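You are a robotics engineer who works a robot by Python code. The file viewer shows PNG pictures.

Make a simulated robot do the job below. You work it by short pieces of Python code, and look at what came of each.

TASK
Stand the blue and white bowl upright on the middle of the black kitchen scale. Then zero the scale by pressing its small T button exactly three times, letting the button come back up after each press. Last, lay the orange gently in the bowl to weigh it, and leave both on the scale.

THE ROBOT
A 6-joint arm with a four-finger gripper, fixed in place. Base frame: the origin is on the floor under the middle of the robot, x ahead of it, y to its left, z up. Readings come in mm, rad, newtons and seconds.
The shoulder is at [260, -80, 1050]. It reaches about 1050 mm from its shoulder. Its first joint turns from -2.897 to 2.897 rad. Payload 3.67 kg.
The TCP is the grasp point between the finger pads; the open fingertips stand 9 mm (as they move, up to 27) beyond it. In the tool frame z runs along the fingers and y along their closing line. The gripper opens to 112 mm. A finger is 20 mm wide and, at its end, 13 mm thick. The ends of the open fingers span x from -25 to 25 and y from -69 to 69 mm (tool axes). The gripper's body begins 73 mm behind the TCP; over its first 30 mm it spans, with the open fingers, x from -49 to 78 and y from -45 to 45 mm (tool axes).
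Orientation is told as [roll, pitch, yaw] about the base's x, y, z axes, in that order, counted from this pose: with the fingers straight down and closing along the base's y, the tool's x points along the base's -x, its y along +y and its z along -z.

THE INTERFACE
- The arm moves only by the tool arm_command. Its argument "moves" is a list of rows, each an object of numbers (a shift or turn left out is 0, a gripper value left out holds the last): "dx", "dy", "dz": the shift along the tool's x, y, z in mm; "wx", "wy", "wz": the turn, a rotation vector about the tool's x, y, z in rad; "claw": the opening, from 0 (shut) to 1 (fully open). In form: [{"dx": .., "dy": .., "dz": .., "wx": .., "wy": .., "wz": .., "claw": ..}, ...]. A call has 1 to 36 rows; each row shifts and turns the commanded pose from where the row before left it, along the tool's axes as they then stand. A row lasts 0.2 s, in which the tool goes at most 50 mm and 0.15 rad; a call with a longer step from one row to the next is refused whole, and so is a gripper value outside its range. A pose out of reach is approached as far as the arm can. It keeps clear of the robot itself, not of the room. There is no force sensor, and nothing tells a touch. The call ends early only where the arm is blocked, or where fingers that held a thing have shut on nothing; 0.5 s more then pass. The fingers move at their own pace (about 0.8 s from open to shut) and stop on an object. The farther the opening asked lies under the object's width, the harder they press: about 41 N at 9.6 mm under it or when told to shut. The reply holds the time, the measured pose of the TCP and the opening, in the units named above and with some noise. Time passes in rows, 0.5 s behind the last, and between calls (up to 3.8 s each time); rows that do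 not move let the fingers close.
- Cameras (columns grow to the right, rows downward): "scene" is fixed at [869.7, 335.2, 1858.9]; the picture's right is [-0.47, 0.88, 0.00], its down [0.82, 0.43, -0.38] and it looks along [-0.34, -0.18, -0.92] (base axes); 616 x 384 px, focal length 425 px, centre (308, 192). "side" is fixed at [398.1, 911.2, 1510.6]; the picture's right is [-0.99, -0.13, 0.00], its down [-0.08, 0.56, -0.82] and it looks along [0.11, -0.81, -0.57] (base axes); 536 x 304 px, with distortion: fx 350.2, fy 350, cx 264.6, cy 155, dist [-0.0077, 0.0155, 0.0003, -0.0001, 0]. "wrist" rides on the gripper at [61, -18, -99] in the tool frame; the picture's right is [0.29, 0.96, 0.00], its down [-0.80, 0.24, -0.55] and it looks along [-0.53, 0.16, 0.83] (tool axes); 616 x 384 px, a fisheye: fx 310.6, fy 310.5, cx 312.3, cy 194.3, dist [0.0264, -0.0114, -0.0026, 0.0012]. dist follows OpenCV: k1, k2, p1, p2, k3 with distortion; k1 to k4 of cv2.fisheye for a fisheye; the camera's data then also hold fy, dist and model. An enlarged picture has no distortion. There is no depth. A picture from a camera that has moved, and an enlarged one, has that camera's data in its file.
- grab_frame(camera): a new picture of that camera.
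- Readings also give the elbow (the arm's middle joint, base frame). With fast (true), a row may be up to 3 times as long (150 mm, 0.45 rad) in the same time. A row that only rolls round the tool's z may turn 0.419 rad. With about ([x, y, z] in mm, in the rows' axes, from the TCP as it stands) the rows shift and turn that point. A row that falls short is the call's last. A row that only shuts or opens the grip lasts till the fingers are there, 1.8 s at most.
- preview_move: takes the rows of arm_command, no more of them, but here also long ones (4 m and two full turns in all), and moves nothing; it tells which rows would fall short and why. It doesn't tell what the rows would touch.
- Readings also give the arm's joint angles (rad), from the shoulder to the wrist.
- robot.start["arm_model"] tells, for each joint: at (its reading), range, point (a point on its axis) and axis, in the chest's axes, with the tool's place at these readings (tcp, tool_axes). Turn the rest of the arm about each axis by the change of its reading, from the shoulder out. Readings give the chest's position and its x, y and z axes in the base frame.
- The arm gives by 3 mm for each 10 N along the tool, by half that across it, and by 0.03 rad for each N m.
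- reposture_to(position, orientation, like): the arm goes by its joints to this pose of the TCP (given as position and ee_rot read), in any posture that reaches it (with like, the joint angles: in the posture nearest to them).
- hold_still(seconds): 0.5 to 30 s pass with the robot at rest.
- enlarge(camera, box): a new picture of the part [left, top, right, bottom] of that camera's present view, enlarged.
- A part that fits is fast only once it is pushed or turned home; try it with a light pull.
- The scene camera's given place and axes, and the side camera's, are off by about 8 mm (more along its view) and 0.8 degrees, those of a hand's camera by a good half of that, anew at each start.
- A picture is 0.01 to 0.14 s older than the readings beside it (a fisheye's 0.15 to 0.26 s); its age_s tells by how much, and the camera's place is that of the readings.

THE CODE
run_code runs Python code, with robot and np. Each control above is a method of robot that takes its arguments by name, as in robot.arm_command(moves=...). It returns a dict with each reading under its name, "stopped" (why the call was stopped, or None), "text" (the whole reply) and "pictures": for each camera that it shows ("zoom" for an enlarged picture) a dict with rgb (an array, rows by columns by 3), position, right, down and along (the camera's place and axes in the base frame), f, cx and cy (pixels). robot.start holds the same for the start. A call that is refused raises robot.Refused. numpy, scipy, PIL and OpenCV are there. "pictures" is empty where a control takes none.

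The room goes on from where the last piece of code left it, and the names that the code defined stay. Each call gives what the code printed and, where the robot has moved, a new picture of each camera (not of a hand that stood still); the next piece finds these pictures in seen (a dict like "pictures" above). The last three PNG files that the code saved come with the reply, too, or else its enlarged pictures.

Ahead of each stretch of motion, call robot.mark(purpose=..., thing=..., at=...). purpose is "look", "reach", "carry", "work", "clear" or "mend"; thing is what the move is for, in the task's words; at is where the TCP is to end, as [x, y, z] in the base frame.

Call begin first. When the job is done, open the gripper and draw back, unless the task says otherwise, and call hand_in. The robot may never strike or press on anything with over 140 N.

Request:
begin()

```text
The code runs in /workdir/runs/start0.
time_s: 0.0
position: [489.0, -174.0, 1231.5]
ee_rot: [0.002, 0.001, -0.001]
opening: 111.7
joint angles: [0.106, -0.433, 0.0, 2.061, 0.0, 1.513, -0.106]
elbow: [117.4, -65.3, 1450.3]
chest position: [261.7, -0.4, 1048.6]
chest axes: [[1.0, 0.0004, -0.0011], [-0.0004, 1.0, 0.0005], [0.0011, -0.0005, 1.0]]
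at 0 s; pictures: scene, wrist, side
```

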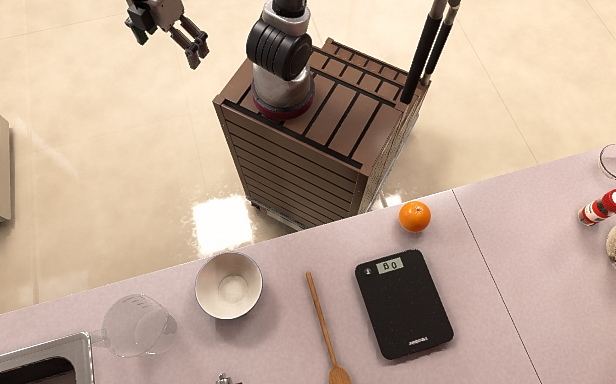

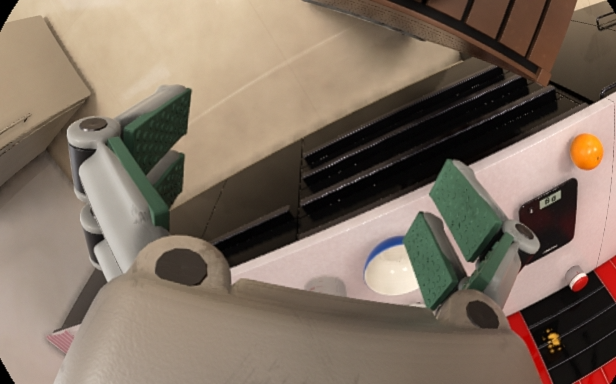

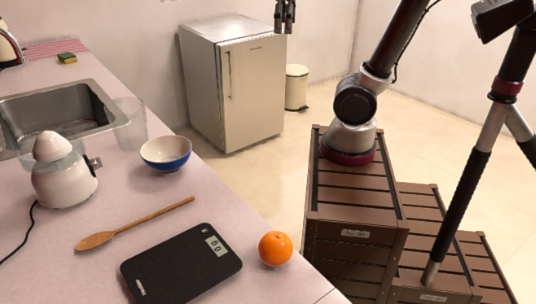

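```python
import pprint
s=robot.start
for k,v in s.items():
    if k!='pictures': print(k, v)
for k,p in s['pictures'].items():
    print(k,{a:(b if a!='rgb' else b.shape) for a,b in p.items()})
from PIL import Image
Z={}
def zoom(cam,box,name):
    r=robot.enlarge(camera=cam,box=box)
    p=r['pictures']['zoom']; Z[name]=p
    Image.fromarray(p['rgb']).save(name+'.png')
    print(name,{a:(b if a!='rgb' else b.shape) for a,b in p.items()})
    return p
zoom('scene',[340,235,470,365],'sc_scale')
zoom('scene',[180,240,280,330],'sc_bowl')
zoom('side',[110,205,260,304],'sd_scale')
```

```text
stopped None
text time_s: 0.0
position: [489.0, -174.0, 1231.5]
ee_rot: [0.002, 0.001, -0.001]
opening: 111.7
joint angles: [0.106, -0.433, 0.0, 2.061, 0.0, 1.513, -0.106]
elbow: [117.4, -65.3, 1450.3]
chest position: [261.7, -0.4, 1048.6]
chest axes: [[1.0, 0.0004, -0.0011], [-0.0004, 1.0, 0.0005], [0.0011, -0.0005, 1.0]]
time_s 0.0
position [489.0, -174.0, 1231.5]
ee_rot [0.002, 0.001, -0.001]
opening 111.7
joint angles [0.106, -0.433, 0.0, 2.061, 0.0, 1.513, -0.106]
elbow [117.4, -65.3, 1450.3]
chest position [261.7, -0.4, 1048.6]
chest axes [[1.0, 0.0004, -0.0011], [-0.0004, 1.0, 0.0005], [0.0011, -0.0005, 1.0]]
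arm_model {'at': [0.10664, -0.43371, 0.0, 2.06211, 0.0, 1.5132, -0.10716], 'range': [[-2.86234, 2.86234], [-1.46608, 2.05949], [0.0, 0.0], [0.03491, 2.56563], [-2.86234, 2.86234], [-2.00713, 2.00713], [-3.00197, 3.00197]], 'point': [[-1.0, -79.6, -148.9], [-1.1, -79.5, 1.1], [-54.4, -73.8, 116.4], [-142.6, -64.2, 402.5], [-20.9, -77.2, 435.7], [225.6, -173.0, 421.3], [225.7, -173.0, 351.3]], 'axis': [[0.0011, -0.0005, -1.0], [0.1065, 0.9943, -0.0004], [0.0, 0.0, 0.0], [0.1065, 0.9943, -0.0004], [0.9927, -0.1063, -0.0565], [0.1065, 0.9943, -0.0004], [0.001, -0.0005, -1.0]], 'slides': [False, False, False, False, False, False, False], 'tcp': [225.8, -173.1, 184.8], 'tool_axes': [[-1.0, -0.0004, -0.001], [-0.0004, 1.0, -0.0005], [0.001, -0.0005, -1.0]]}
scene {'position': array([ 869.7,  335.2, 1858.9]), 'right': array([-0.4699,  0.8827,  0.    ]), 'down': array([ 0.8162,  0.4344, -0.3808]), 'along': array([-0.3362, -0.1789, -0.9246]), 'f': 425.0, 'cx': 308.0, 'cy': 192.0, 'age_s': 0.049, 'rgb': (384, 616, 3)}
wrist {'position': array([ 428.7, -194.2, 1331.7]), 'right': array([-2.873e-01,  9.579e-01, -2.000e-04]), 'down': array([0.7983, 0.2395, 0.5526]), 'along': array([ 0.5293,  0.1587, -0.8335]), 'f': 310.6, 'cx': 312.3, 'cy': 194.3, 'fy': 310.5, 'dist': array([ 0.0264, -0.0114, -0.0026,  0.0012]), 'model': 'fisheye', 'age_s': 0.228, 'rgb': (384, 616, 3)}
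side {'position': array([ 398.1,  911.2, 1510.6]), 'right': array([-0.991 , -0.1337,  0.    ]), 'down': array([-0.0761,  0.564 , -0.8222]), 'along': array([ 0.1099, -0.8149, -0.5692]), 'f': 350.2, 'cx': 264.6, 'cy': 155.0, 'fy': 350.0, 'dist': array([-0.0077,  0.0155,  0.0003, -0.0001,  0.    ]), 'model': 'radial', 'age_s': 0.105, 'rgb': (304, 536, 3)}
sc_scale {'position': array([ 869.7,  335.2, 1858.9]), 'right': array([-0.4699,  0.8827,  0.    ]), 'down': array([ 0.8162,  0.4344, -0.3808]), 'along': array([-0.3362, -0.1789, -0.9246]), 'f': 1255.4, 'cx': 21.5, 'cy': -127.0, 'age_s': 0.049, 'rgb': (384, 616, 3)}
sc_bowl {'position': array([ 869.7,  335.2, 1858.9]), 'right': array([-0.4699,  0.8827,  0.    ]), 'down': array([ 0.8162,  0.4344, -0.3808]), 'along': array([-0.3362, -0.1789, -0.9246]), 'f': 1813.4, 'cx': 640.8, 'cy': -204.8, 'age_s': 0.049, 'rgb': (384, 616, 3)}
sd_scale {'position': array([ 398.1,  911.2, 1510.6]), 'right': array([-0.991 , -0.1337,  0.    ]), 'down': array([-0.0761,  0.564 , -0.8222]), 'along': array([ 0.1099, -0.8149, -0.5692]), 'f': 1082.2, 'cx': 514.0, 'cy': -154.8, 'age_s': 0.105, 'rgb': (306, 536, 3)}
at 0 s; pictures: sc_scale.png, sc_bowl.png, sd_scale.png
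```

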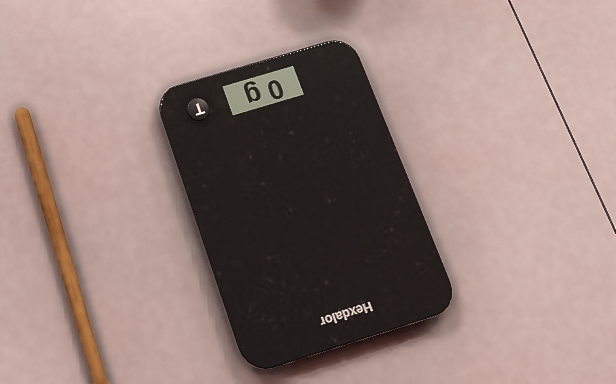

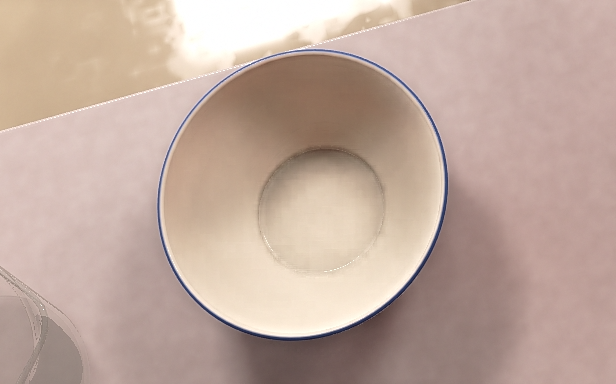

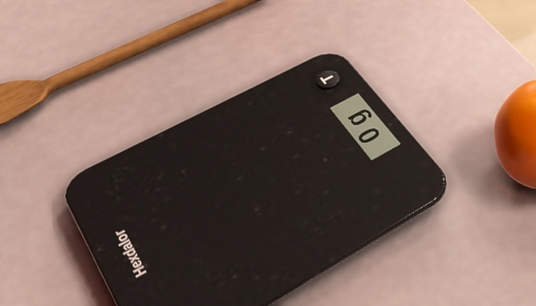

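```python
zoom('side',[125,125,205,180],'sd_bowl')
zoom('side',[235,222,315,275],'sd_or')
zoom('scene',[380,190,450,245],'sc_or')
```

```text
sd_bowl {'position': array([ 398.1,  911.2, 1510.6]), 'right': array([-0.991 , -0.1337,  0.    ]), 'down': array([-0.0761,  0.564 , -0.8222]), 'along': array([ 0.1099, -0.8149, -0.5692]), 'f': 1946.7, 'cx': 821.8, 'cy': 167.1, 'age_s': 0.105, 'rgb': (306, 536, 3)}
sd_or {'position': array([ 398.1,  911.2, 1510.6]), 'right': array([-0.991 , -0.1337,  0.    ]), 'down': array([-0.0761,  0.564 , -0.8222]), 'along': array([ 0.1099, -0.8149, -0.5692]), 'f': 2021.5, 'cx': 207.7, 'cy': -387.3, 'age_s': 0.105, 'rgb': (306, 536, 3)}
sc_or {'position': array([ 869.7,  335.2, 1858.9]), 'right': array([-0.4699,  0.8827,  0.    ]), 'down': array([ 0.8162,  0.4344, -0.3808]), 'along': array([-0.3362, -0.1789, -0.9246]), 'f': 2967.4, 'cx': -439.1, 'cy': 14.0, 'age_s': 0.049, 'rgb': (384, 616, 3)}
at 0 s; pictures: sd_bowl.png, sd_or.png, sc_or.png
```

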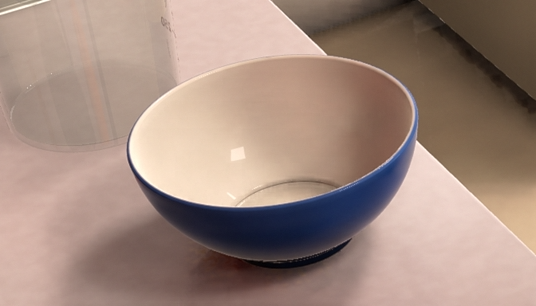

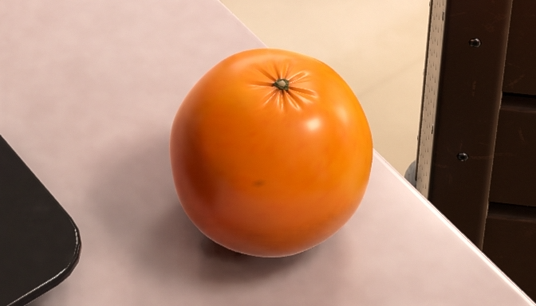

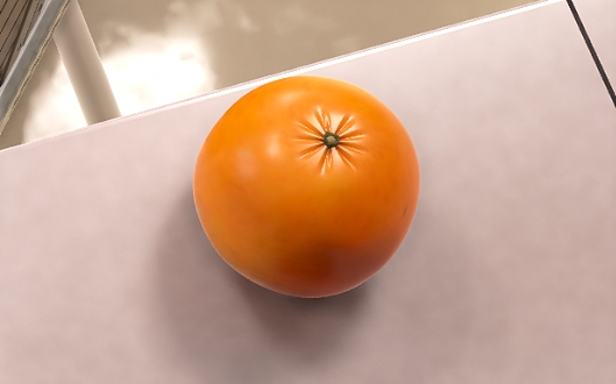

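```python
zoom('side',[175,215,255,265],'sd_btn')
zoom('scene',[340,240,430,300],'sc_btn')
zoom('wrist',[480,120,616,280],'wr_scale')
```

```text
sd_btn {'position': array([ 398.1,  911.2, 1510.6]), 'right': array([-0.991 , -0.1337,  0.    ]), 'down': array([-0.0761,  0.564 , -0.8222]), 'along': array([ 0.1099, -0.8149, -0.5692]), 'f': 2143.3, 'cx': 571.7, 'cy': -367.7, 'age_s': 0.105, 'rgb': (306, 536, 3)}
sc_btn {'position': array([ 869.7,  335.2, 1858.9]), 'right': array([-0.4699,  0.8827,  0.    ]), 'down': array([ 0.8162,  0.4344, -0.3808]), 'along': array([-0.3362, -0.1789, -0.9246]), 'f': 2720.1, 'cx': -184.8, 'cy': -307.2, 'age_s': 0.049, 'rgb': (384, 616, 3)}
wr_scale {'position': array([ 428.7, -194.2, 1331.7]), 'right': array([-2.873e-01,  9.579e-01, -2.000e-04]), 'down': array([0.7983, 0.2395, 0.5526]), 'along': array([ 0.5293,  0.1587, -0.8335]), 'f': 675.5, 'cx': -401.9, 'cy': 287.3, 'age_s': 0.228, 'rgb': (616, 616, 3)}
at 0 s; pictures: sd_btn.png, sc_btn.png, wr_scale.png
```

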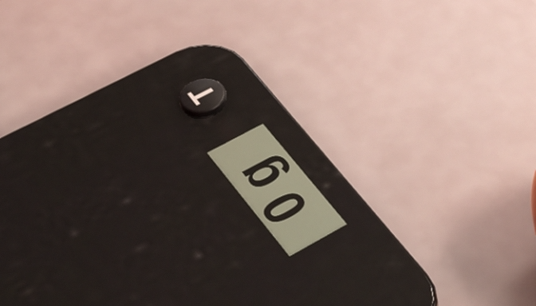

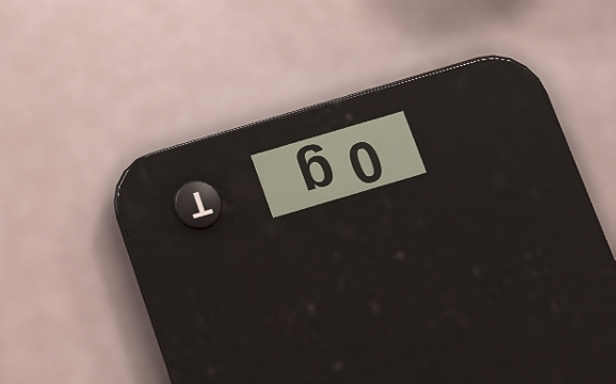

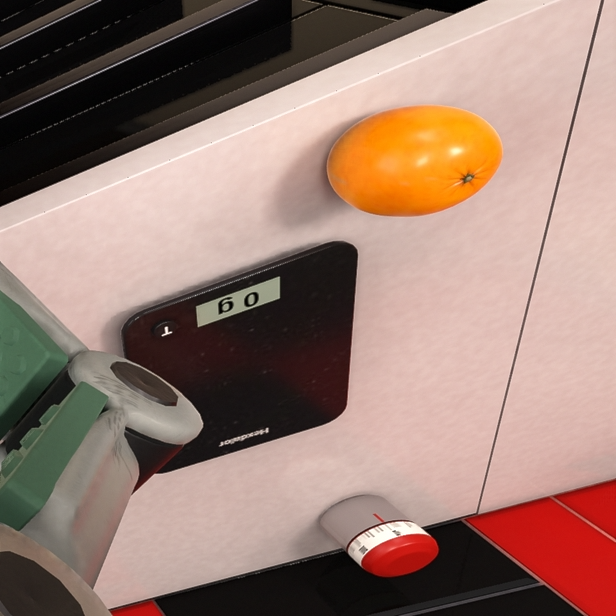

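```python
zoom('side',[250,0,320,45],'sd_grip')
zoom('scene',[110,0,230,80],'sc_grip')
zoom('wrist',[340,210,450,310],'wr_bowl')
```

```text
sd_grip {'position': array([ 398.1,  911.2, 1510.6]), 'right': array([-0.991 , -0.1337,  0.    ]), 'down': array([-0.0761,  0.564 , -0.8222]), 'along': array([ 0.1099, -0.8149, -0.5692]), 'f': 2375.4, 'cx': 129.1, 'cy': 1053.6, 'age_s': 0.105, 'rgb': (306, 536, 3)}
sc_grip {'position': array([ 869.7,  335.2, 1858.9]), 'right': array([-0.4699,  0.8827,  0.    ]), 'down': array([ 0.8162,  0.4344, -0.3808]), 'along': array([-0.3362, -0.1789, -0.9246]), 'f': 2040.1, 'cx': 970.4, 'cy': 921.6, 'age_s': 0.049, 'rgb': (384, 616, 3)}
wr_bowl {'position': array([ 428.7, -194.2, 1331.7]), 'right': array([-2.873e-01,  9.579e-01, -2.000e-04]), 'down': array([0.7983, 0.2395, 0.5526]), 'along': array([ 0.5293,  0.1587, -0.8335]), 'f': 1515.2, 'cx': -135.6, 'cy': -46.6, 'age_s': 0.228, 'rgb': (616, 616, 3)}
at 0 s; pictures: sd_grip.png, sc_grip.png, wr_bowl.png
```

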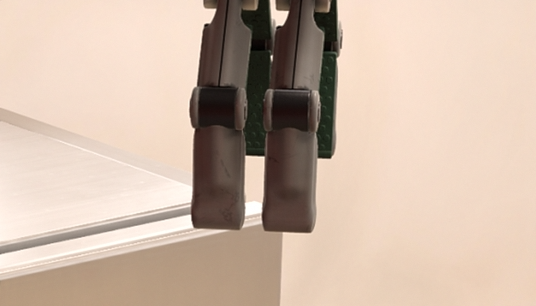

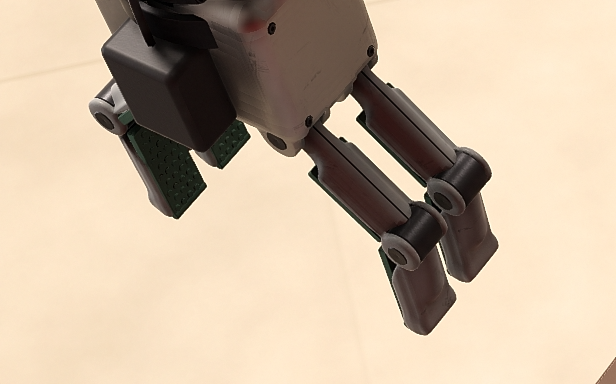

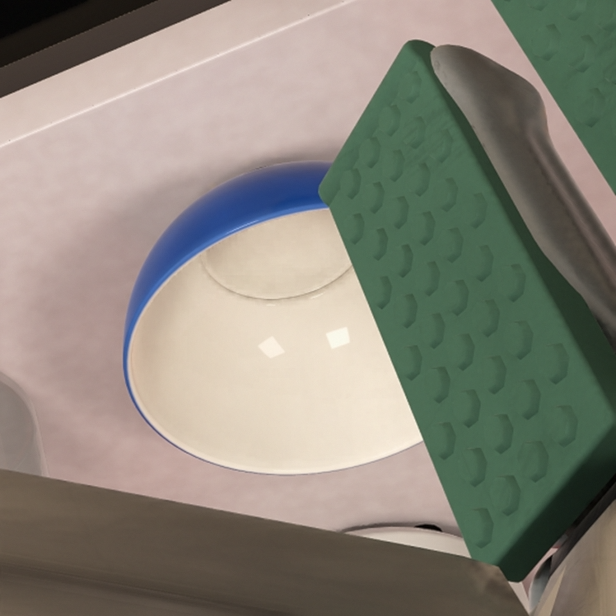

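```python
import cv2
from scipy.spatial.transform import Rotation as Rot
from scipy.optimize import least_squares
np.set_printoptions(precision=3,suppress=True,linewidth=160)
def ray(p,u,v):
    if p.get('model')=='fisheye':
        K=np.array([[p['f'],0,p['cx']],[0,p['fy'],p['cy']],[0,0,1]])
        x,y=cv2.fisheye.undistortPoints(np.array([[[u,v]]],float),K,np.array(p['dist'],float))[0,0]
    elif p.get('model')=='radial':
        K=np.array([[p['f'],0,p['cx']],[0,p['fy'],p['cy']],[0,0,1]])
        x,y=cv2.undistortPoints(np.array([[[u,v]]],float),K,np.array(p['dist'],float))[0,0]
    else:
        x=(u-p['cx'])/p['f'];y=(v-p['cy'])/p['f']
    d=p['along']+x*p['right']+y*p['down']
    return np.array(p['position'],float),d/np.linalg.norm(d)
def proj(p,X):
    X=np.atleast_2d(X)-p['position']
    c=np.stack([X@p['right'],X@p['down'],X@p['along']],1)
    if p.get('model')=='fisheye':
        r=np.hypot(c[:,0],c[:,1]);th=np.arctan2(r,c[:,2]);k=p['dist']
        td=th*(1+k[0]*th**2+k[1]*th**4+k[2]*th**6+k[3]*th**8)
        return np.stack([p['cx']+p['f']*td*c[:,0]/r,p['cy']+p['fy']*td*c[:,1]/r],1)
    x=c[:,0]/c[:,2];y=c[:,1]/c[:,2]
    if p.get('model')=='radial':
        k=p['dist'];r2=x*x+y*y;s=1+k[0]*r2+k[1]*r2**2+k[4]*r2**3
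        x,y=x*s+2*k[2]*x*y+k[3]*(r2+2*x*x),y*s+k[2]*(r2+2*y*y)+2*k[3]*x*y
    return np.stack([p['cx']+p['f']*x,p['cy']+p.get('fy',p['f'])*y],1)
def tri(obs):
    A=np.zeros((3,3));b=np.zeros(3);rs=[]
    for p,u,v in obs:
        if isinstance(p,str): p=Z[p]
        o,d=ray(p,u,v);M=np.eye(3)-np.outer(d,d);A+=M;b+=M@o;rs.append((o,M))
    X=np.linalg.solve(A,b)
    return X,[round(float(np.linalg.norm(M@(X-o))),1) for o,M in rs]
def onz(p,u,v,z):
    if isinstance(p,str): p=Z[p]
    o,d=ray(p,u,v);return o+d*(z-o[2])/d[2]
F={
'btn':[('sd_btn',203,95),('sc_btn',199,203),('wr_scale',165,329)],
'd1':[('sd_btn',263,124),('sc_btn',250.5,155),('wr_scale',195.5,307)],
'd2':[('sd_btn',207,153),('sc_btn',273,218),('wr_scale',198,327.5)],
'd3':[('sd_btn',290,256),('sc_btn',427,172),('wr_scale',280,298.5)],
'd4':[('sd_btn',347,224),('sc_btn',403,111),('wr_scale',279.5,276.5)],
'stem':[('sd_or',282,85),('sc_or',331,140),('wr_scale',468,179)],
'logo':[('sd_scale',130,254),('sc_scale',346,314),('wr_scale',244,438)],
}
for k,o in F.items():
    print(k,*tri(o),*tri(o[:2]),*tri(o[1:]),*tri(o[::2]))
```

```text
btn [620.746 356.355 884.251] [5.9, 7.2, 3.3] [621.935 358.438 890.018] [5.9, 5.9] [622.261 362.608 875.405] [1.3, 1.3] [617.856 350.995 886.021] [1.0, 1.0]
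d1 [595.269 365.688 882.218] [6.1, 7.3, 2.7] [596.323 367.489 887.123] [6.2, 6.2] [596.899 371.859 873.916] [1.4, 1.4] [592.337 360.424 884.062] [0.2, 0.2]
d2 [612.243 382.746 882.516] [5.8, 7.1, 3.0] [613.552 384.127 887.029] [6.0, 6.0] [613.804 388.894 874.413] [1.9, 1.9] [609.134 377.894 884.379] [0.7, 0.7]
d3 [569.853 425.127 881.517] [6.0, 7.6, 3.2] [571.526 426.258 885.807] [6.4, 6.4] [571.031 431.879 873.224] [2.5, 2.5] [566.599 420.136 883.446] [0.6, 0.6]
d4 [552.96  408.186 881.12 ] [6.4, 8.0, 3.1] [554.595 409.641 885.834] [6.8, 6.8] [554.127 415.107 872.378] [2.3, 2.3] [549.724 402.797 883.127] [0.3, 0.3]
stem [444.544 396.817 931.581] [7.9, 9.4, 3.0] [446.659 399.003 937.041] [8.2, 8.2] [445.023 404.469 922.101] [2.8, 2.8] [441.261 389.826 933.754] [1.0, 1.0]
logo [706.995 519.443 882.748] [3.4, 5.4, 4.4] [709.27  518.767 884.066] [3.8, 3.8] [707.977 524.247 877.37 ] [3.6, 3.6] [703.639 517.41  884.512] [2.2, 2.2]
at 0 s; pictures: none, as the robot has not moved
```

```python
def up(name,box=None,s=2,out=None,gain=1.0,pts=None):
    p=Z[name] if isinstance(name,str) else name
    im=p['rgb']
    if box is None: box=[0,0,im.shape[1],im.shape[0]]
    c=im[box[1]:box[3],box[0]:box[2]]
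    c=(255*(c/255.)**(1/gain)).astype(np.uint8)
    c=cv2.resize(c,None,fx=s,fy=s,interpolation=cv2.INTER_CUBIC)
    if pts is not None:
        for u,v in pts:
            cv2.circle(c,(int(round((u-box[0]+.5)*s-.5)),int(round((v-box[1]+.5)*s-.5))),1,(0,255,0),-1)
    Image.fromarray(c).save(out or 'up.png')
up('sd_bowl',[100,30,450,290],3,'a.png')
up('sc_bowl',[130,30,480,360],3,'b.png')
up('sc_grip',[80,80,520,350],3,'c.png',1.6)
```

```text
at 0 s; pictures: a.png, b.png, c.png
```

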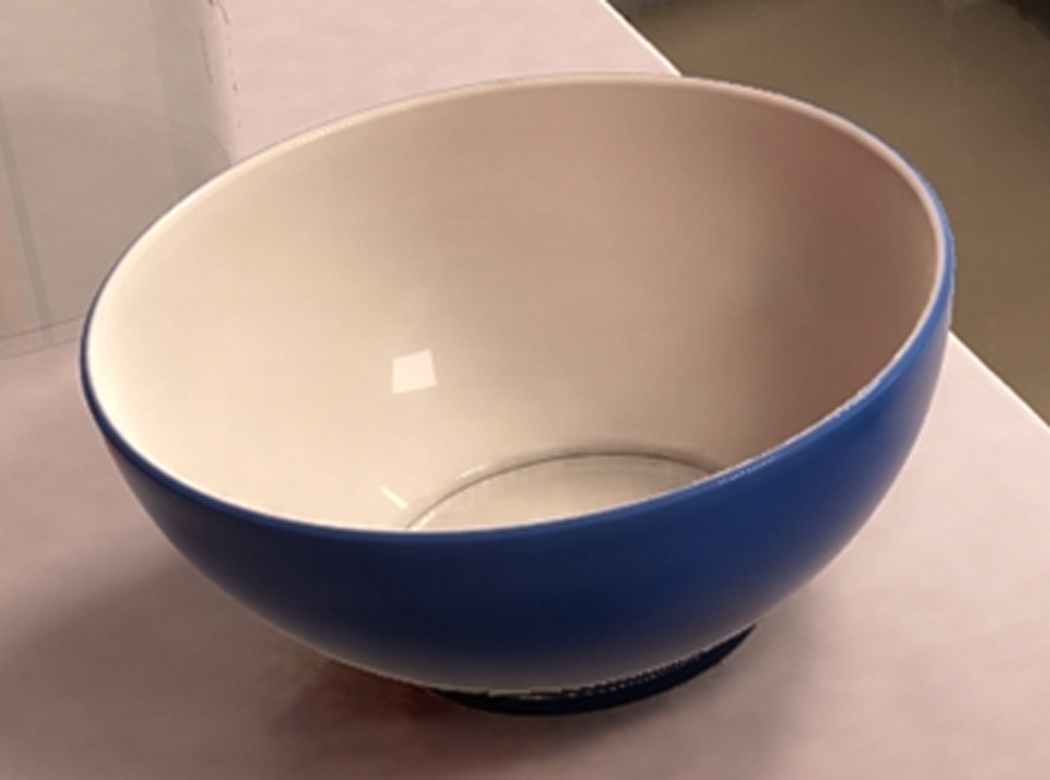

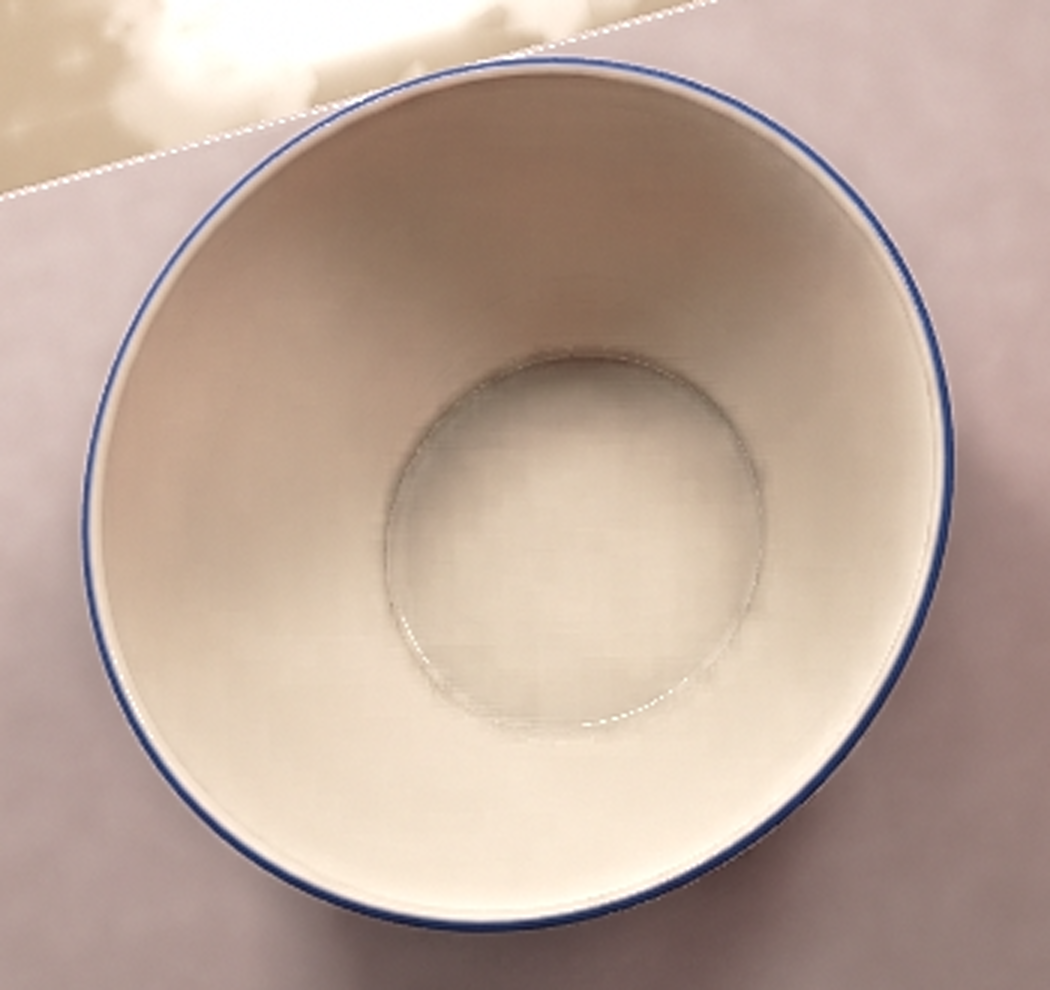

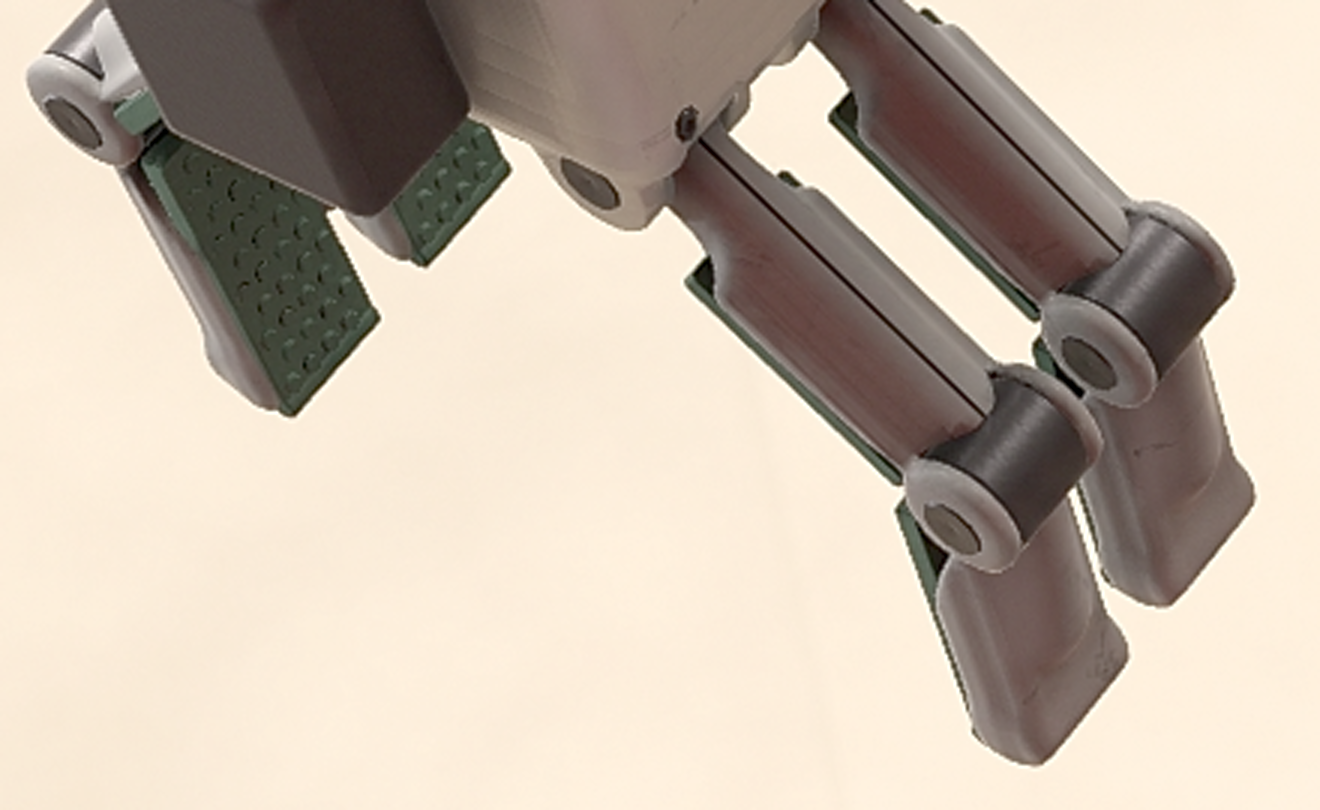

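```python
zoom('wrist',[90,70,230,230],'wr_padL')
zoom('wrist',[390,140,540,310],'wr_padR')
up('sd_grip',[170,80,370,260],4,'c.png',1.6)
```

```text
wr_padL {'position': array([ 428.7, -194.2, 1331.7]), 'right': array([-0.287,  0.958, -0.   ]), 'down': array([0.798, 0.239, 0.553]), 'along': array([ 0.529,  0.159, -0.834]), 'f': 945.0, 'cx': 869.8, 'cy': 484.9, 'age_s': 0.228, 'rgb': (616, 616, 3)}
wr_padR {'position': array([ 428.7, -194.2, 1331.7]), 'right': array([-0.287,  0.958, -0.   ]), 'down': array([0.798, 0.239, 0.553]), 'along': array([ 0.529,  0.159, -0.834]), 'f': 889.0, 'cx': -224.4, 'cy': 190.5, 'age_s': 0.228, 'rgb': (616, 616, 3)}
at 0 s; pictures: wr_padL.png, wr_padR.png, c.png
```

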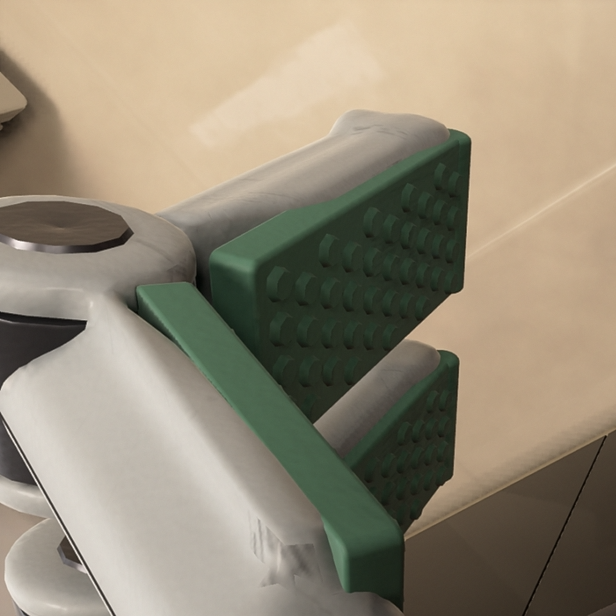

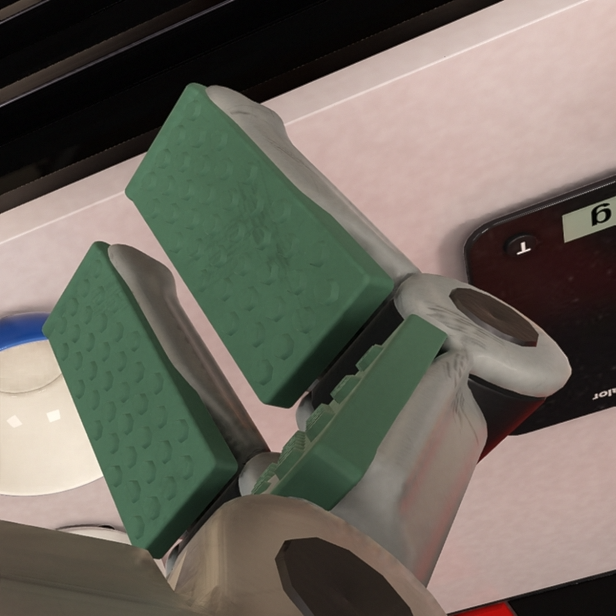

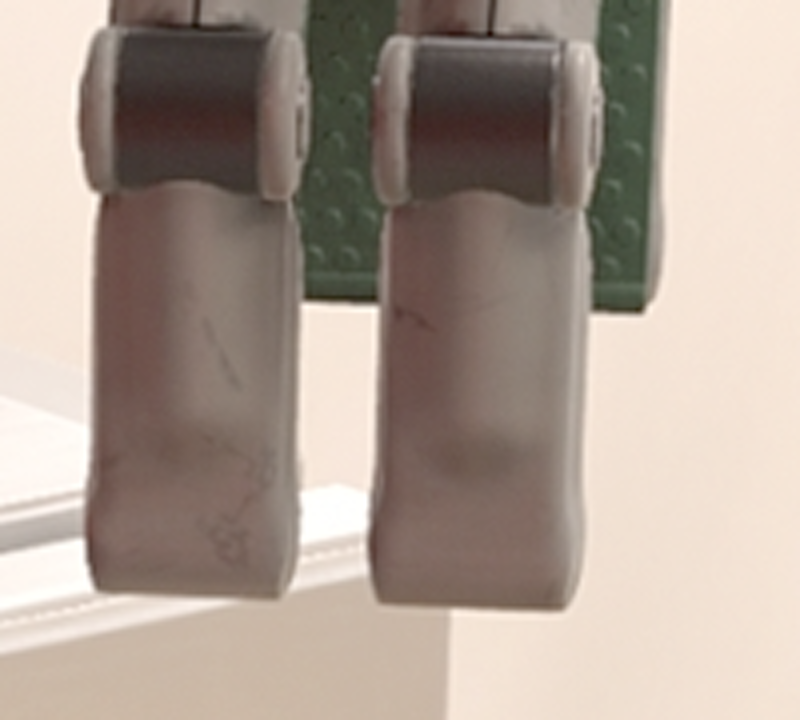

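```python
R0=np.array([[-1,0,0],[0,1,0],[0,0,-1.]])
def Rtool(e): return Rot.from_euler('xyz',e).as_matrix()@R0
def unup(pts,box,s): return [((u+.5)/s-.5+box[0],(v+.5)/s-.5+box[1]) for u,v in pts]
def camname(p):
    if np.linalg.norm(p['position']-np.array([869.7,335.2,1858.9]))<1: return 'scene'
    if np.linalg.norm(p['position']-np.array([398.1,911.2,1510.6]))<1: return 'side'
    return 'wrist'
def corr(p,d):
    A=np.stack([p['right'],p['down'],p['along']],1)
    B=A@Rot.from_rotvec(d[3:6]).as_matrix()
    q=dict(p);q['position']=p['position']+A@d[:3];q['right'],q['down'],q['along']=B.T
    return q
P0=np.array(s['position']);Rs=Rtool(s['ee_rot'])
w=s['pictures']['wrist']
print('cam in tool',Rs.T@(w['position']-P0), R0.T@(w['position']-P0))
def T2B(x,P=P0,R=R0): return P+R@np.array(x,float)
for nm,pts in {'wr_padL':[(25,-56,9),(5,-56,9),(-5,-56,9),(-25,-56,9)],'wr_padR':[(25,56,9),(5,56,9),(-5,56,9),(-25,56,9)],'sc_grip':[(25,-56,9),(5,-56,9),(-5,-56,9),(-25,-56,9)],'sd_grip':[(25,-56,9),(15,69,9),(-15,69,9),(15,56,9)]}.items():
    print(nm,proj(Z[nm],np.array([T2B(x) for x in pts])).tolist())
print(unup([(510,170),(425,265),(380,320),(290,415)],[80,80],3))
print(unup([(645,312),(475,608),(190,598)],[170,80],4))
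```

```text
cam in tool [  60.38  -20.06 -100.18] [  60.3  -20.2 -100.2]
wr_padL [[466.3241533370703, 114.80716060012094], [456.2133016098576, 280.6405549205838], [451.82739273709933, 352.5761519575932], [444.12302791340954, 478.93948951470117]]
wr_padR [[234.5115007845529, 88.93976354449414], [159.22729251376083, 204.27988838766876], [125.92672784626726, 255.2984402768182], [66.45871779813379, 346.40715830245455]]
sc_grip [[208.9655069886038, 95.81882122232594], [179.31135141798825, 129.6932962863889], [164.30097066206815, 146.83992409737766], [133.9059866924406, 181.5606607610781]]
sd_grip [[317.35478538676637, 165.35170210383023], [273.10390729855783, 241.47403525992218], [202.27242447893997, 238.73876881637148], [275.6786741648938, 232.7571080681929]]
[(249.66666666666666, 136.33333333333334), (221.33333333333334, 168.0), (206.33333333333331, 186.33333333333331), (176.33333333333331, 218.0)]
[(330.875, 157.625), (288.375, 231.625), (217.125, 229.125)]
at 0 s; pictures: none, as the robot has not moved
```

```python
for i in range(6):
    r=robot.grab_frame(camera='wrist')
    p=r['pictures']['wrist']
    print({k:v for k,v in r.items() if k in('time_s','position','ee_rot','opening')},p['position'],p['right'],p['along'])
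print(r['text'])
```

```text
{} [ 428.7 -194.2 1331.7] [-0.287  0.958 -0.   ] [ 0.529  0.159 -0.834]
{} [ 428.7 -194.2 1331.7] [-0.287  0.958 -0.   ] [ 0.529  0.159 -0.834]
{} [ 428.7 -194.2 1331.7] [-0.287  0.958 -0.   ] [ 0.529  0.159 -0.834]
{} [ 428.7 -194.2 1331.7] [-0.287  0.958 -0.   ] [ 0.529  0.159 -0.834]
{} [ 428.7 -194.2 1331.7] [-0.287  0.958 -0.   ] [ 0.529  0.159 -0.834]
{} [ 428.7 -194.2 1331.7] [-0.287  0.958 -0.   ] [ 0.529  0.159 -0.834]
taken
at 0 s; pictures: none, as the robot has not moved
```

```python
Rw_t=R0.T@np.stack([w['right'],w['down'],w['along']],1)
print(Rw_t.T)
cw_t=np.array([61,-18,-99.])
Pst=(P0+(w['position']-R0@cw_t))/2
known=[] # (pic,u,v,X,sigma_mm)
for (u,v),x in zip(unup([(510,170),(425,265),(380,320),(290,415)],[80,80],3),[25,5,-5,-25]):
    known.append(('sc_grip',u,v,T2B((x,-56,9),Pst),2))
for (u,v),x in zip(unup([(645,312),(475,608),(190,598)],[170,80],4),[(24.5,-56,9),(15,66,9),(-15,66,9)]):
    known.append(('sd_grip',u,v,T2B(x,Pst),2))
Pw=w['position']-R0@cw_t
for (u,v),x in zip([(471,136),(464,292),(459,355),(453,478)],[24.5,4.8,-4.8,-24.5]):
    known.append(('wr_padL',u,v,T2B((x,-56,9),Pw),1))
for (u,v),x in zip([(191,82),(125,192),(95,241),(41,331)],[24.5,4.8,-4.8,-24.5]):
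    known.append(('wr_padR',u,v,T2B((x,56,9),Pw),1))
# circles
rim={'sd_bowl':unup([(88,350),(105,290),(160,220),(230,168),(330,122),(450,88),(600,73),(720,82),(830,112),(905,165),(944,240),(935,305),(890,368),(800,437),(700,482),(600,512),(500,528),(400,532),(300,524),(200,492),(130,448),(97,400)],[100,30],3),
'sc_bowl':unup([(90,530),(103,420),(150,300),(240,187),(350,110),(450,76),(560,65),(680,84),(790,147),(880,240),(930,350),(945,460),(930,570),(880,680),(800,785),(700,862),(600,905),(480,921),(370,907),(260,857),(170,770),(110,660)],[130,30],3),
'wr_bowl':[(327,208),(280,215),(230,235),(180,268),(146,312),(129,365),(139,408),(176,444),(230,467),(290,474),(360,465),(415,444)]}
floor={'sc_bowl':unup([(387,550),(402,470),(450,405),(520,365),(590,355),(670,372),(735,425),(764,510),(752,600),(700,675),(630,715),(560,727),(470,705),(410,640)],[130,30],3),
'sd_bowl':unup([(412,525),(450,495),(520,466),(600,454),(670,457),(715,470)],[100,30],3),
'wr_bowl':[(204,258),(222,286),(270,299),(320,289),(350,269)]}
def circ_res(q,pts,c,r):
    o=q['position'];out=[]
    th=np.linspace(0,2*np.pi,361)
    C=proj(q,c+r*np.stack([np.cos(th),np.sin(th),0*th],1))
    for u,v in pts:
        dd=np.hypot(C[:-1,0]-u,C[:-1,1]-v);i=np.argmin(dd)
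        t=C[i+1]-C[i-1 if i>0 else -2];t/=np.linalg.norm(t)
        out.append((t[0]*(v-C[i,1])-t[1]*(u-C[i,0]))*((c-o)@q['along'])/q['f'])
    return out
def rres(q,u,v,X):
    o,d=ray(q,u,v);e=(X-o)-d*((X-o)@d);return e
cams=['scene','side','wrist']
sig={'scene':np.array([6,6,10,.012,.012,.012]),'side':np.array([6,6,10,.012,.012,.012]),'wrist':np.array([3.5,3.5,6,.007,.007,.007])}
CIRC={'rim':(rim,[650,30,930,75]),'floor':(floor,[650,30,880,32])}
def BA(verbose=True):
    names=list(F);cn=list(CIRC)
    x0=np.concatenate([np.zeros(18)]+[tri(F[k])[0] for k in names]+[np.array(CIRC[k][1],float) for k in cn])
    def unpack(x):
        D={c:x[6*i:6*i+6] for i,c in enumerate(cams)}
        X={k:x[18+3*i:21+3*i] for i,k in enumerate(names)}
        o=18+3*len(names)
        C={k:x[o+4*i:o+4*i+4] for i,k in enumerate(cn)}
        return D,X,C
    def res(x,rep=False):
        D,X,C=unpack(x);Q={}
        def g(n):
            if n not in Q: Q[n]=corr(Z[n],D[camname(Z[n])])
            return Q[n]
        out=[D[c]/sig[c] for c in cams]
        for k in names:
            for n,u,v in F[k]:
                e=rres(g(n),u,v,X[k]);out.append(e/(1.5 if k=='logo' else .6))
                if rep and np.linalg.norm(e)>1: print(k,n,e)
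        for n,u,v,Xk,sg in known:
            e=rres(g(n),u,v,Xk);out.append(e/sg)
            if rep: print(n,e)
        for k in cn:
            for n,pts in CIRC[k][0].items():
                e=np.array(circ_res(g(n),pts,C[k][:3],C[k][3]));out.append(e/1.0)
                if rep: print(k,n,e.std(),e.mean())
        out.append((C['rim'][:2]-C['floor'][:2])/.3)
        zs=np.array([X[k][2] for k in('d1','d2','d3','d4','logo')]);out.append((zs-zs.mean())/.3)
        for fn in EXTRA: out.append(fn(g,X,C))
        return np.concatenate(out)
    xs=np.ones(len(x0));xs[[3,4,5,9,10,11,15,16,17]]=.001
    r=least_squares(res,x0,x_scale=xs)
    D,X,C=unpack(r.x)
    cov=np.linalg.inv(r.jac.T@r.jac);sd=unpack(np.sqrt(np.diag(cov)))
    if verbose: res(r.x,True)
    for a,b in zip((D,X,C),sd):
        for k in a: print(k,a[k],'+-',b[k])
    return D,X,C
EXTRA=[]
print(tri([('sc_bowl',303,194),('sd_bowl',272,131)]))
CIRC['rim'][1][:3]=tri([('sc_bowl',303,194),('sd_bowl',272,131)])[0]
CIRC['floor'][1][:2]=CIRC['rim'][1][:2]
D,X,C=BA()
```

```text
[[ 0.287  0.958  0.   ]
 [-0.798  0.239 -0.553]
 [-0.529  0.159  0.834]]
(array([802.778, 107.095, 942.275]), [4.9, 4.9])
sc_grip [-0.288  0.151  0.048]
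sc_grip [ 0.259  0.033 -0.182]
sc_grip [-0.276 -0.075  0.224]
sc_grip [ 0.259  0.165 -0.285]
sd_grip [ 0.066  0.047 -0.175]
sd_grip [0.24  0.016 0.006]
sd_grip [ 0.267 -0.024  0.185]
wr_padL [ 0.179 -0.096  0.091]
wr_padL [-0.239 -0.352 -0.008]
wr_padL [-0.019 -0.16   0.041]
wr_padL [-0.532 -0.399 -0.278]
wr_padR [0.487 0.185 0.279]
wr_padR [0.338 0.132 0.254]
wr_padR [0.036 0.242 0.176]
wr_padR [-0.371  0.335 -0.068]
rim sd_bowl 0.17794616622563408 0.04714079593231832
rim sc_bowl 0.34256392621831633 -0.07109909349605345
rim wr_bowl 0.5004761654881345 0.06288246804758595
floor sc_bowl 0.4497752577801659 0.0038911829864280356
floor sd_bowl 0.2202807247888937 -0.05520287829865911
floor wr_bowl 0.25951246789482135 0.05328302981603241
scene [  1.007  -4.828 -17.271   0.008  -0.009  -0.011] +- [4.173 4.285 4.875 0.004 0.004 0.003]
side [-1.304  0.45   9.43   0.001 -0.003 -0.005] +- [3.71  3.873 6.717 0.003 0.003 0.004]
wrist [ 0.267  2.399 -8.031  0.005 -0.002  0.009] +- [0.693 0.598 0.818 0.003 0.004 0.003]
btn [618.544 353.212 890.916] +- [2.34  3.539 2.636]
d1 [593.063 362.425 889.432] +- [2.319 3.582 2.651]
d2 [609.938 379.585 889.477] +- [2.394 3.686 2.657]
d3 [567.491 421.756 889.481] +- [2.439 3.914 2.669]
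d4 [550.727 404.722 889.41 ] +- [2.374 3.811 2.664]
stem [443.071 392.925 940.662] +- [2.229 3.682 2.451]
logo [703.904 516.554 889.468] +- [3.098 4.628 2.679]
rim [803.21   97.02  940.039  72.986] +- [2.365 2.329 2.293 0.443]
floor [803.032  97.058 881.397  34.019] +- [2.404 2.37  2.68  0.325]
at 0 s; pictures: none, as the robot has not moved
```

```python
def G(n):
    p=Z[n] if isinstance(n,str) else n
    return corr(p,D[camname(p)])
zt=X['d1'][2]
print('foot')
for z in (866,869,872,875):
    pts=np.array([onz(G('sd_bowl'),u,v,z) for u,v in unup([(440,697),(480,709),(540,714),(600,710),(660,695),(720,663),(752,630)],[100,30],3)])
    print(z,np.linalg.norm(pts[:,:2]-C['rim'][:2],axis=1))
print('counter edge')
for z in (865,870,875):
    for n,pts in {'sc_bowl':[(0,131),(468,1)],'sc_or':[(0,151),(560,0)],'sd_or':[(219,0),(535,305)],'sd_bowl':[(270,0),(535,256)],'wr_scale':[(0,230),(612,0)]}.items():
        P=np.array([onz(G(n),u,v,z) for u,v in pts]);print(z,n,P[:,:2].tolist(),(P[:,0]+P[:,1])/2**.5)
up('sc_scale',[140,20,480,384],3,'a.png',1.6)
up('sd_scale',[40,30,480,306],3,'b.png',1.6)
up('sd_btn',[130,30,300,160],6,'c.png',2)
```

```text
foot
866 [29.916 27.823 25.909 25.9   26.958 28.762 30.547]
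869 [31.837 30.717 29.712 30.013 30.773 31.527 32.081]
872 [34.164 33.872 33.591 34.127 34.658 34.57  34.064]
875 [36.819 37.222 37.522 38.24  38.591 37.823 36.423]
counter edge
865 sc_bowl [[852.1857165321658, -88.89436489363965], [660.5243121691908, 102.96047395069792]] [539.728 539.865]
865 sc_or [[470.094171665835, 293.9710543035967], [316.6762207797344, 449.9510418523899]] [540.276 542.087]
865 sd_or [[481.2535614251815, 279.76785222428805], [343.7534990279679, 418.30731896843815]] [538.123 538.858]
865 sd_bowl [[914.4391674727171, -154.33870292216147], [669.4694745062691, 92.20751252643822]] [537.472 538.587]
865 wr_scale [[583.7968710585003, 186.3637718152616], [322.1929760703466, 473.30581816820984]] [544.586 562.503]
870 sc_bowl [[852.2791556019743, -86.78913295178563], [661.5649688524591, 104.11753229868287]] [541.283 541.419]
870 sc_or [[472.07596088341757, 294.1841115019043], [319.4162230855661, 449.3932240169654]] [541.828 543.63 ]
870 sd_or [[480.62171126935857, 284.6452790681651], [344.19609936154296, 422.1021732283539]] [541.125 541.855]
870 sd_bowl [[910.4223262245018, -146.06908852217566], [667.3668709820712, 98.55056996906978]] [540.479 541.585]
870 wr_scale [[582.1378980539171, 182.3507892715063], [323.2893578361507, 466.27060563709495]] [540.575 558.303]
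875 sc_bowl [[852.3725946717827, -84.68390100993162], [662.6056255357272, 105.27459064666783]] [542.838 542.973]
875 sc_or [[474.0577501010002, 294.39716870021186], [322.1562253913978, 448.83540618154086]] [543.38  545.173]
875 sd_or [[479.9898611135356, 289.52270591204217], [344.638699695118, 425.89702748826954]] [544.128 544.851]
875 sd_bowl [[906.4054849762866, -137.79947412219008], [665.2642674578733, 104.89362741170123]] [543.487 544.584]
875 wr_scale [[580.478925049334, 178.33780672775106], [324.3857396019548, 459.23539310598005]] [536.564 554.104]
at 0 s; pictures: a.png, b.png, c.png
```

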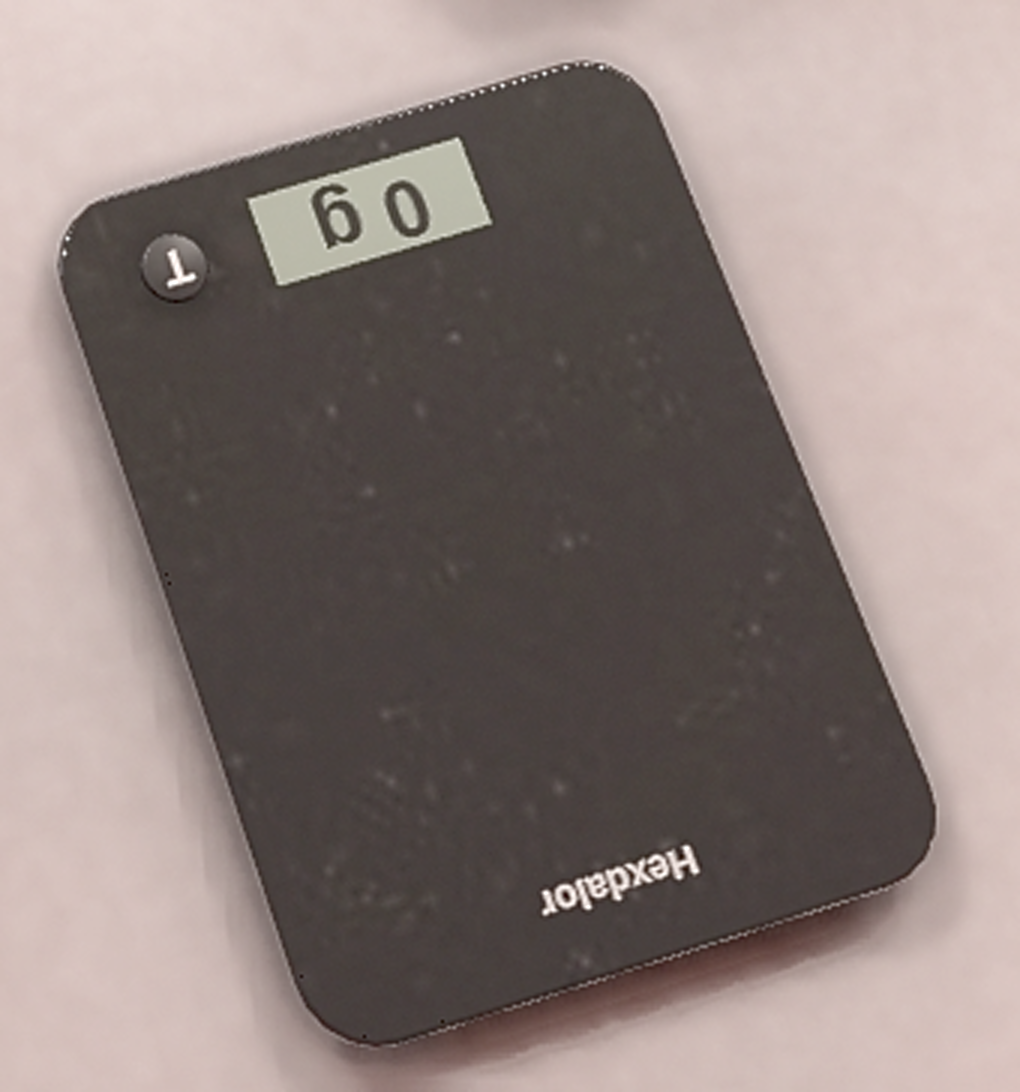

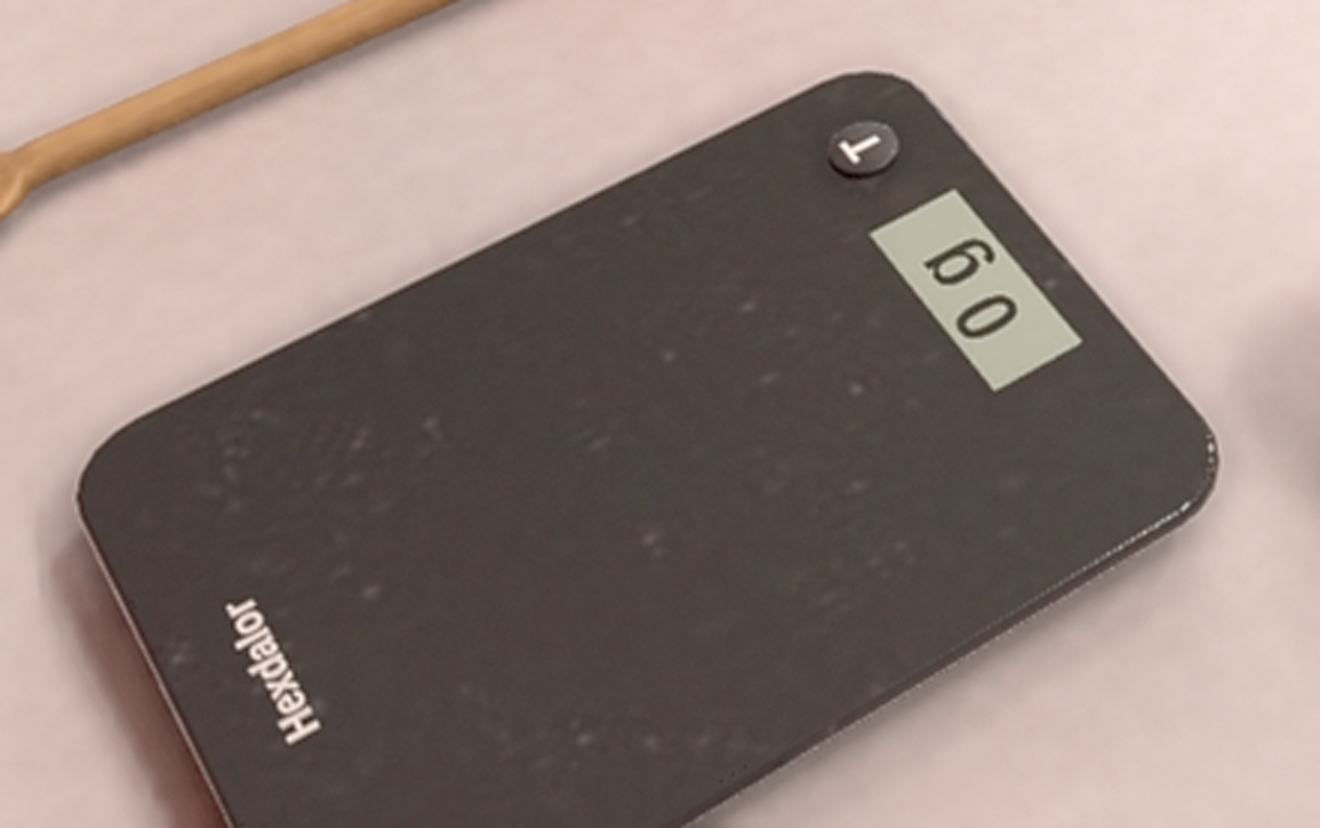

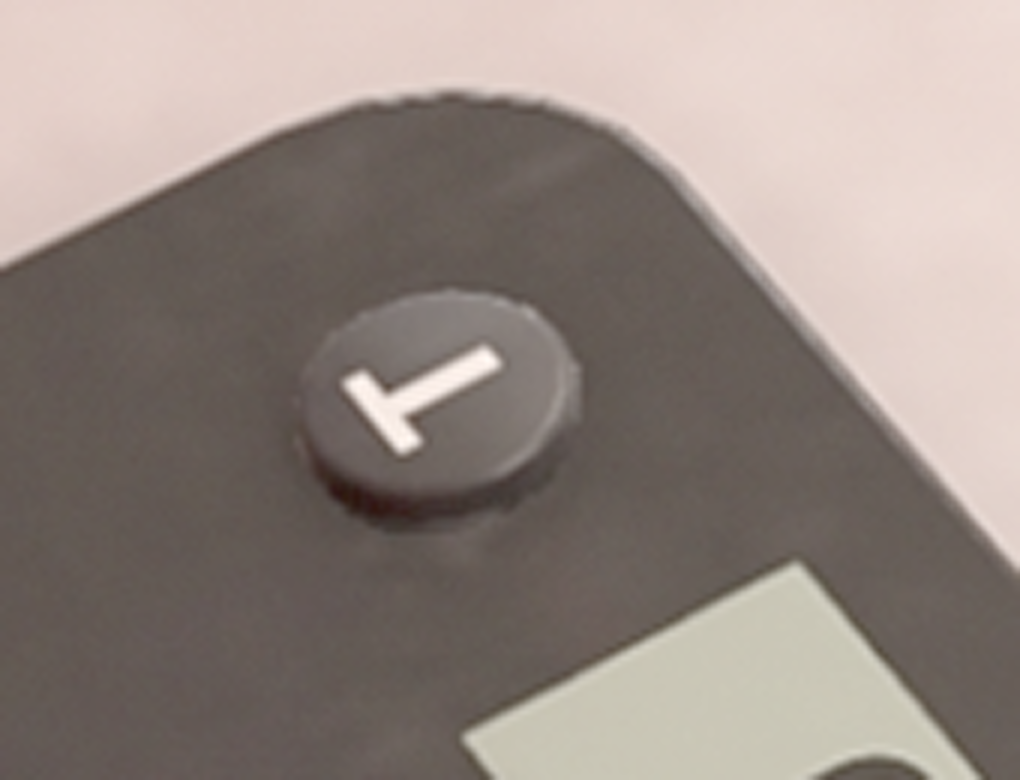

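```python
def scale_geo():
    zt=X['d1'][2]
    E={'near':[(120,194),(540,70)],'left':[(66,300),(292,970)],'far':[(420,1040),(890,887)],'right':[(665,115),(930,785)]}
    L={k:np.array([onz(G('sc_scale'),u,v,zt)[:2] for u,v in unup(p,[140,20],3)]) for k,p in E.items()}
    def inter(a,b):
        t=np.linalg.solve(np.stack([a[1]-a[0],b[0]-b[1]],1),b[0]-a[0]);return a[0]+t[0]*(a[1]-a[0])
    cs=np.array([inter(L[a],L[b]) for a,b in(('near','left'),('left','far'),('far','right'),('right','near'))])
    print(cs,np.linalg.norm(cs-np.roll(cs,1,0),axis=1),cs.mean(0))
    a=(cs[1]-cs[0]+cs[2]-cs[3]);a/=np.linalg.norm(a);print('axis',a,np.degrees(np.arctan2(a[1],a[0])))
    return cs.mean(0),a
SC,SA=scale_geo()
b=X['btn'][:2]-SC;print('btn rel',b@SA,b@np.array([-SA[1],SA[0]]),np.linalg.norm(b))
print('btn dia',np.linalg.norm(onz(G('sc_btn'),175,203,891)-onz(G('sc_btn'),222,203,891)))
OR,e=tri([(G('sd_or'),271.5,152.5),(G('sc_or'),306.5,187)]);print(OR,e)
print(227/2967.4*np.linalg.norm(OR-G('sc_or')['position'])*.94, 203/2021.5*(OR-G('sd_or')['position'])@G('sd_or')['along'])
# bowl profile from silhouette
sil=unup([(88,400),(112,460),(150,522),(200,578),(260,622),(330,660),(400,683),(950,320),(935,390),(905,460),(860,530),(810,582),(760,620)],[100,30],3)
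q=G('sd_bowl')
for z in range(940,874,-5):
    print(z,min(np.linalg.norm(onz(q,u,v,z)[:2]-C['rim'][:2]) for u,v in sil).round(1))
sc=G(s['pictures']['scene']);sd=G(s['pictures']['side'])
print('spoon',onz(sc,309,272,880),onz(sc,340,380,880))
print('jug',tri([(sc,135,325),(sd,129,104)]),onz(sd,133,143,872))
print('juicer knob',tri([(sc,226,378),(sd,97,163)]),onz(sd,66,195,872))
```

```text
[[624.082 315.777]
 [778.11  470.621]
 [658.921 588.518]
 [503.473 435.502]] [169.942 218.406 167.648 218.123] [641.146 452.605]
axis [0.709 0.705] 44.84999505494555
btn rel -86.12059563098857 -54.52458032801783 101.92981336087453
btn dia 17.110901082287086
[446.359 394.324 904.574] [0.4, 0.4]
76.3959628779689 76.4944083580012
940 74.3
935 74.2
930 73.2
925 72.4
920 70.5
915 68.8
910 65.9
905 63.4
900 59.7
895 55.6
890 50.7
885 45.3
880 40.4
875 36.3
spoon [683.131 232.15  880.   ] [855.253 402.479 880.   ]
jug (array([ 956.197,   -4.048, 1018.138]), [7.6, 7.6]) [971.245 -11.497 872.   ]
juicer knob (array([964.17 , 194.847, 938.227]), [0.0, 0.0]) [1035.053  262.788  872.   ]
at 0 s; pictures: none, as the robot has not moved
```

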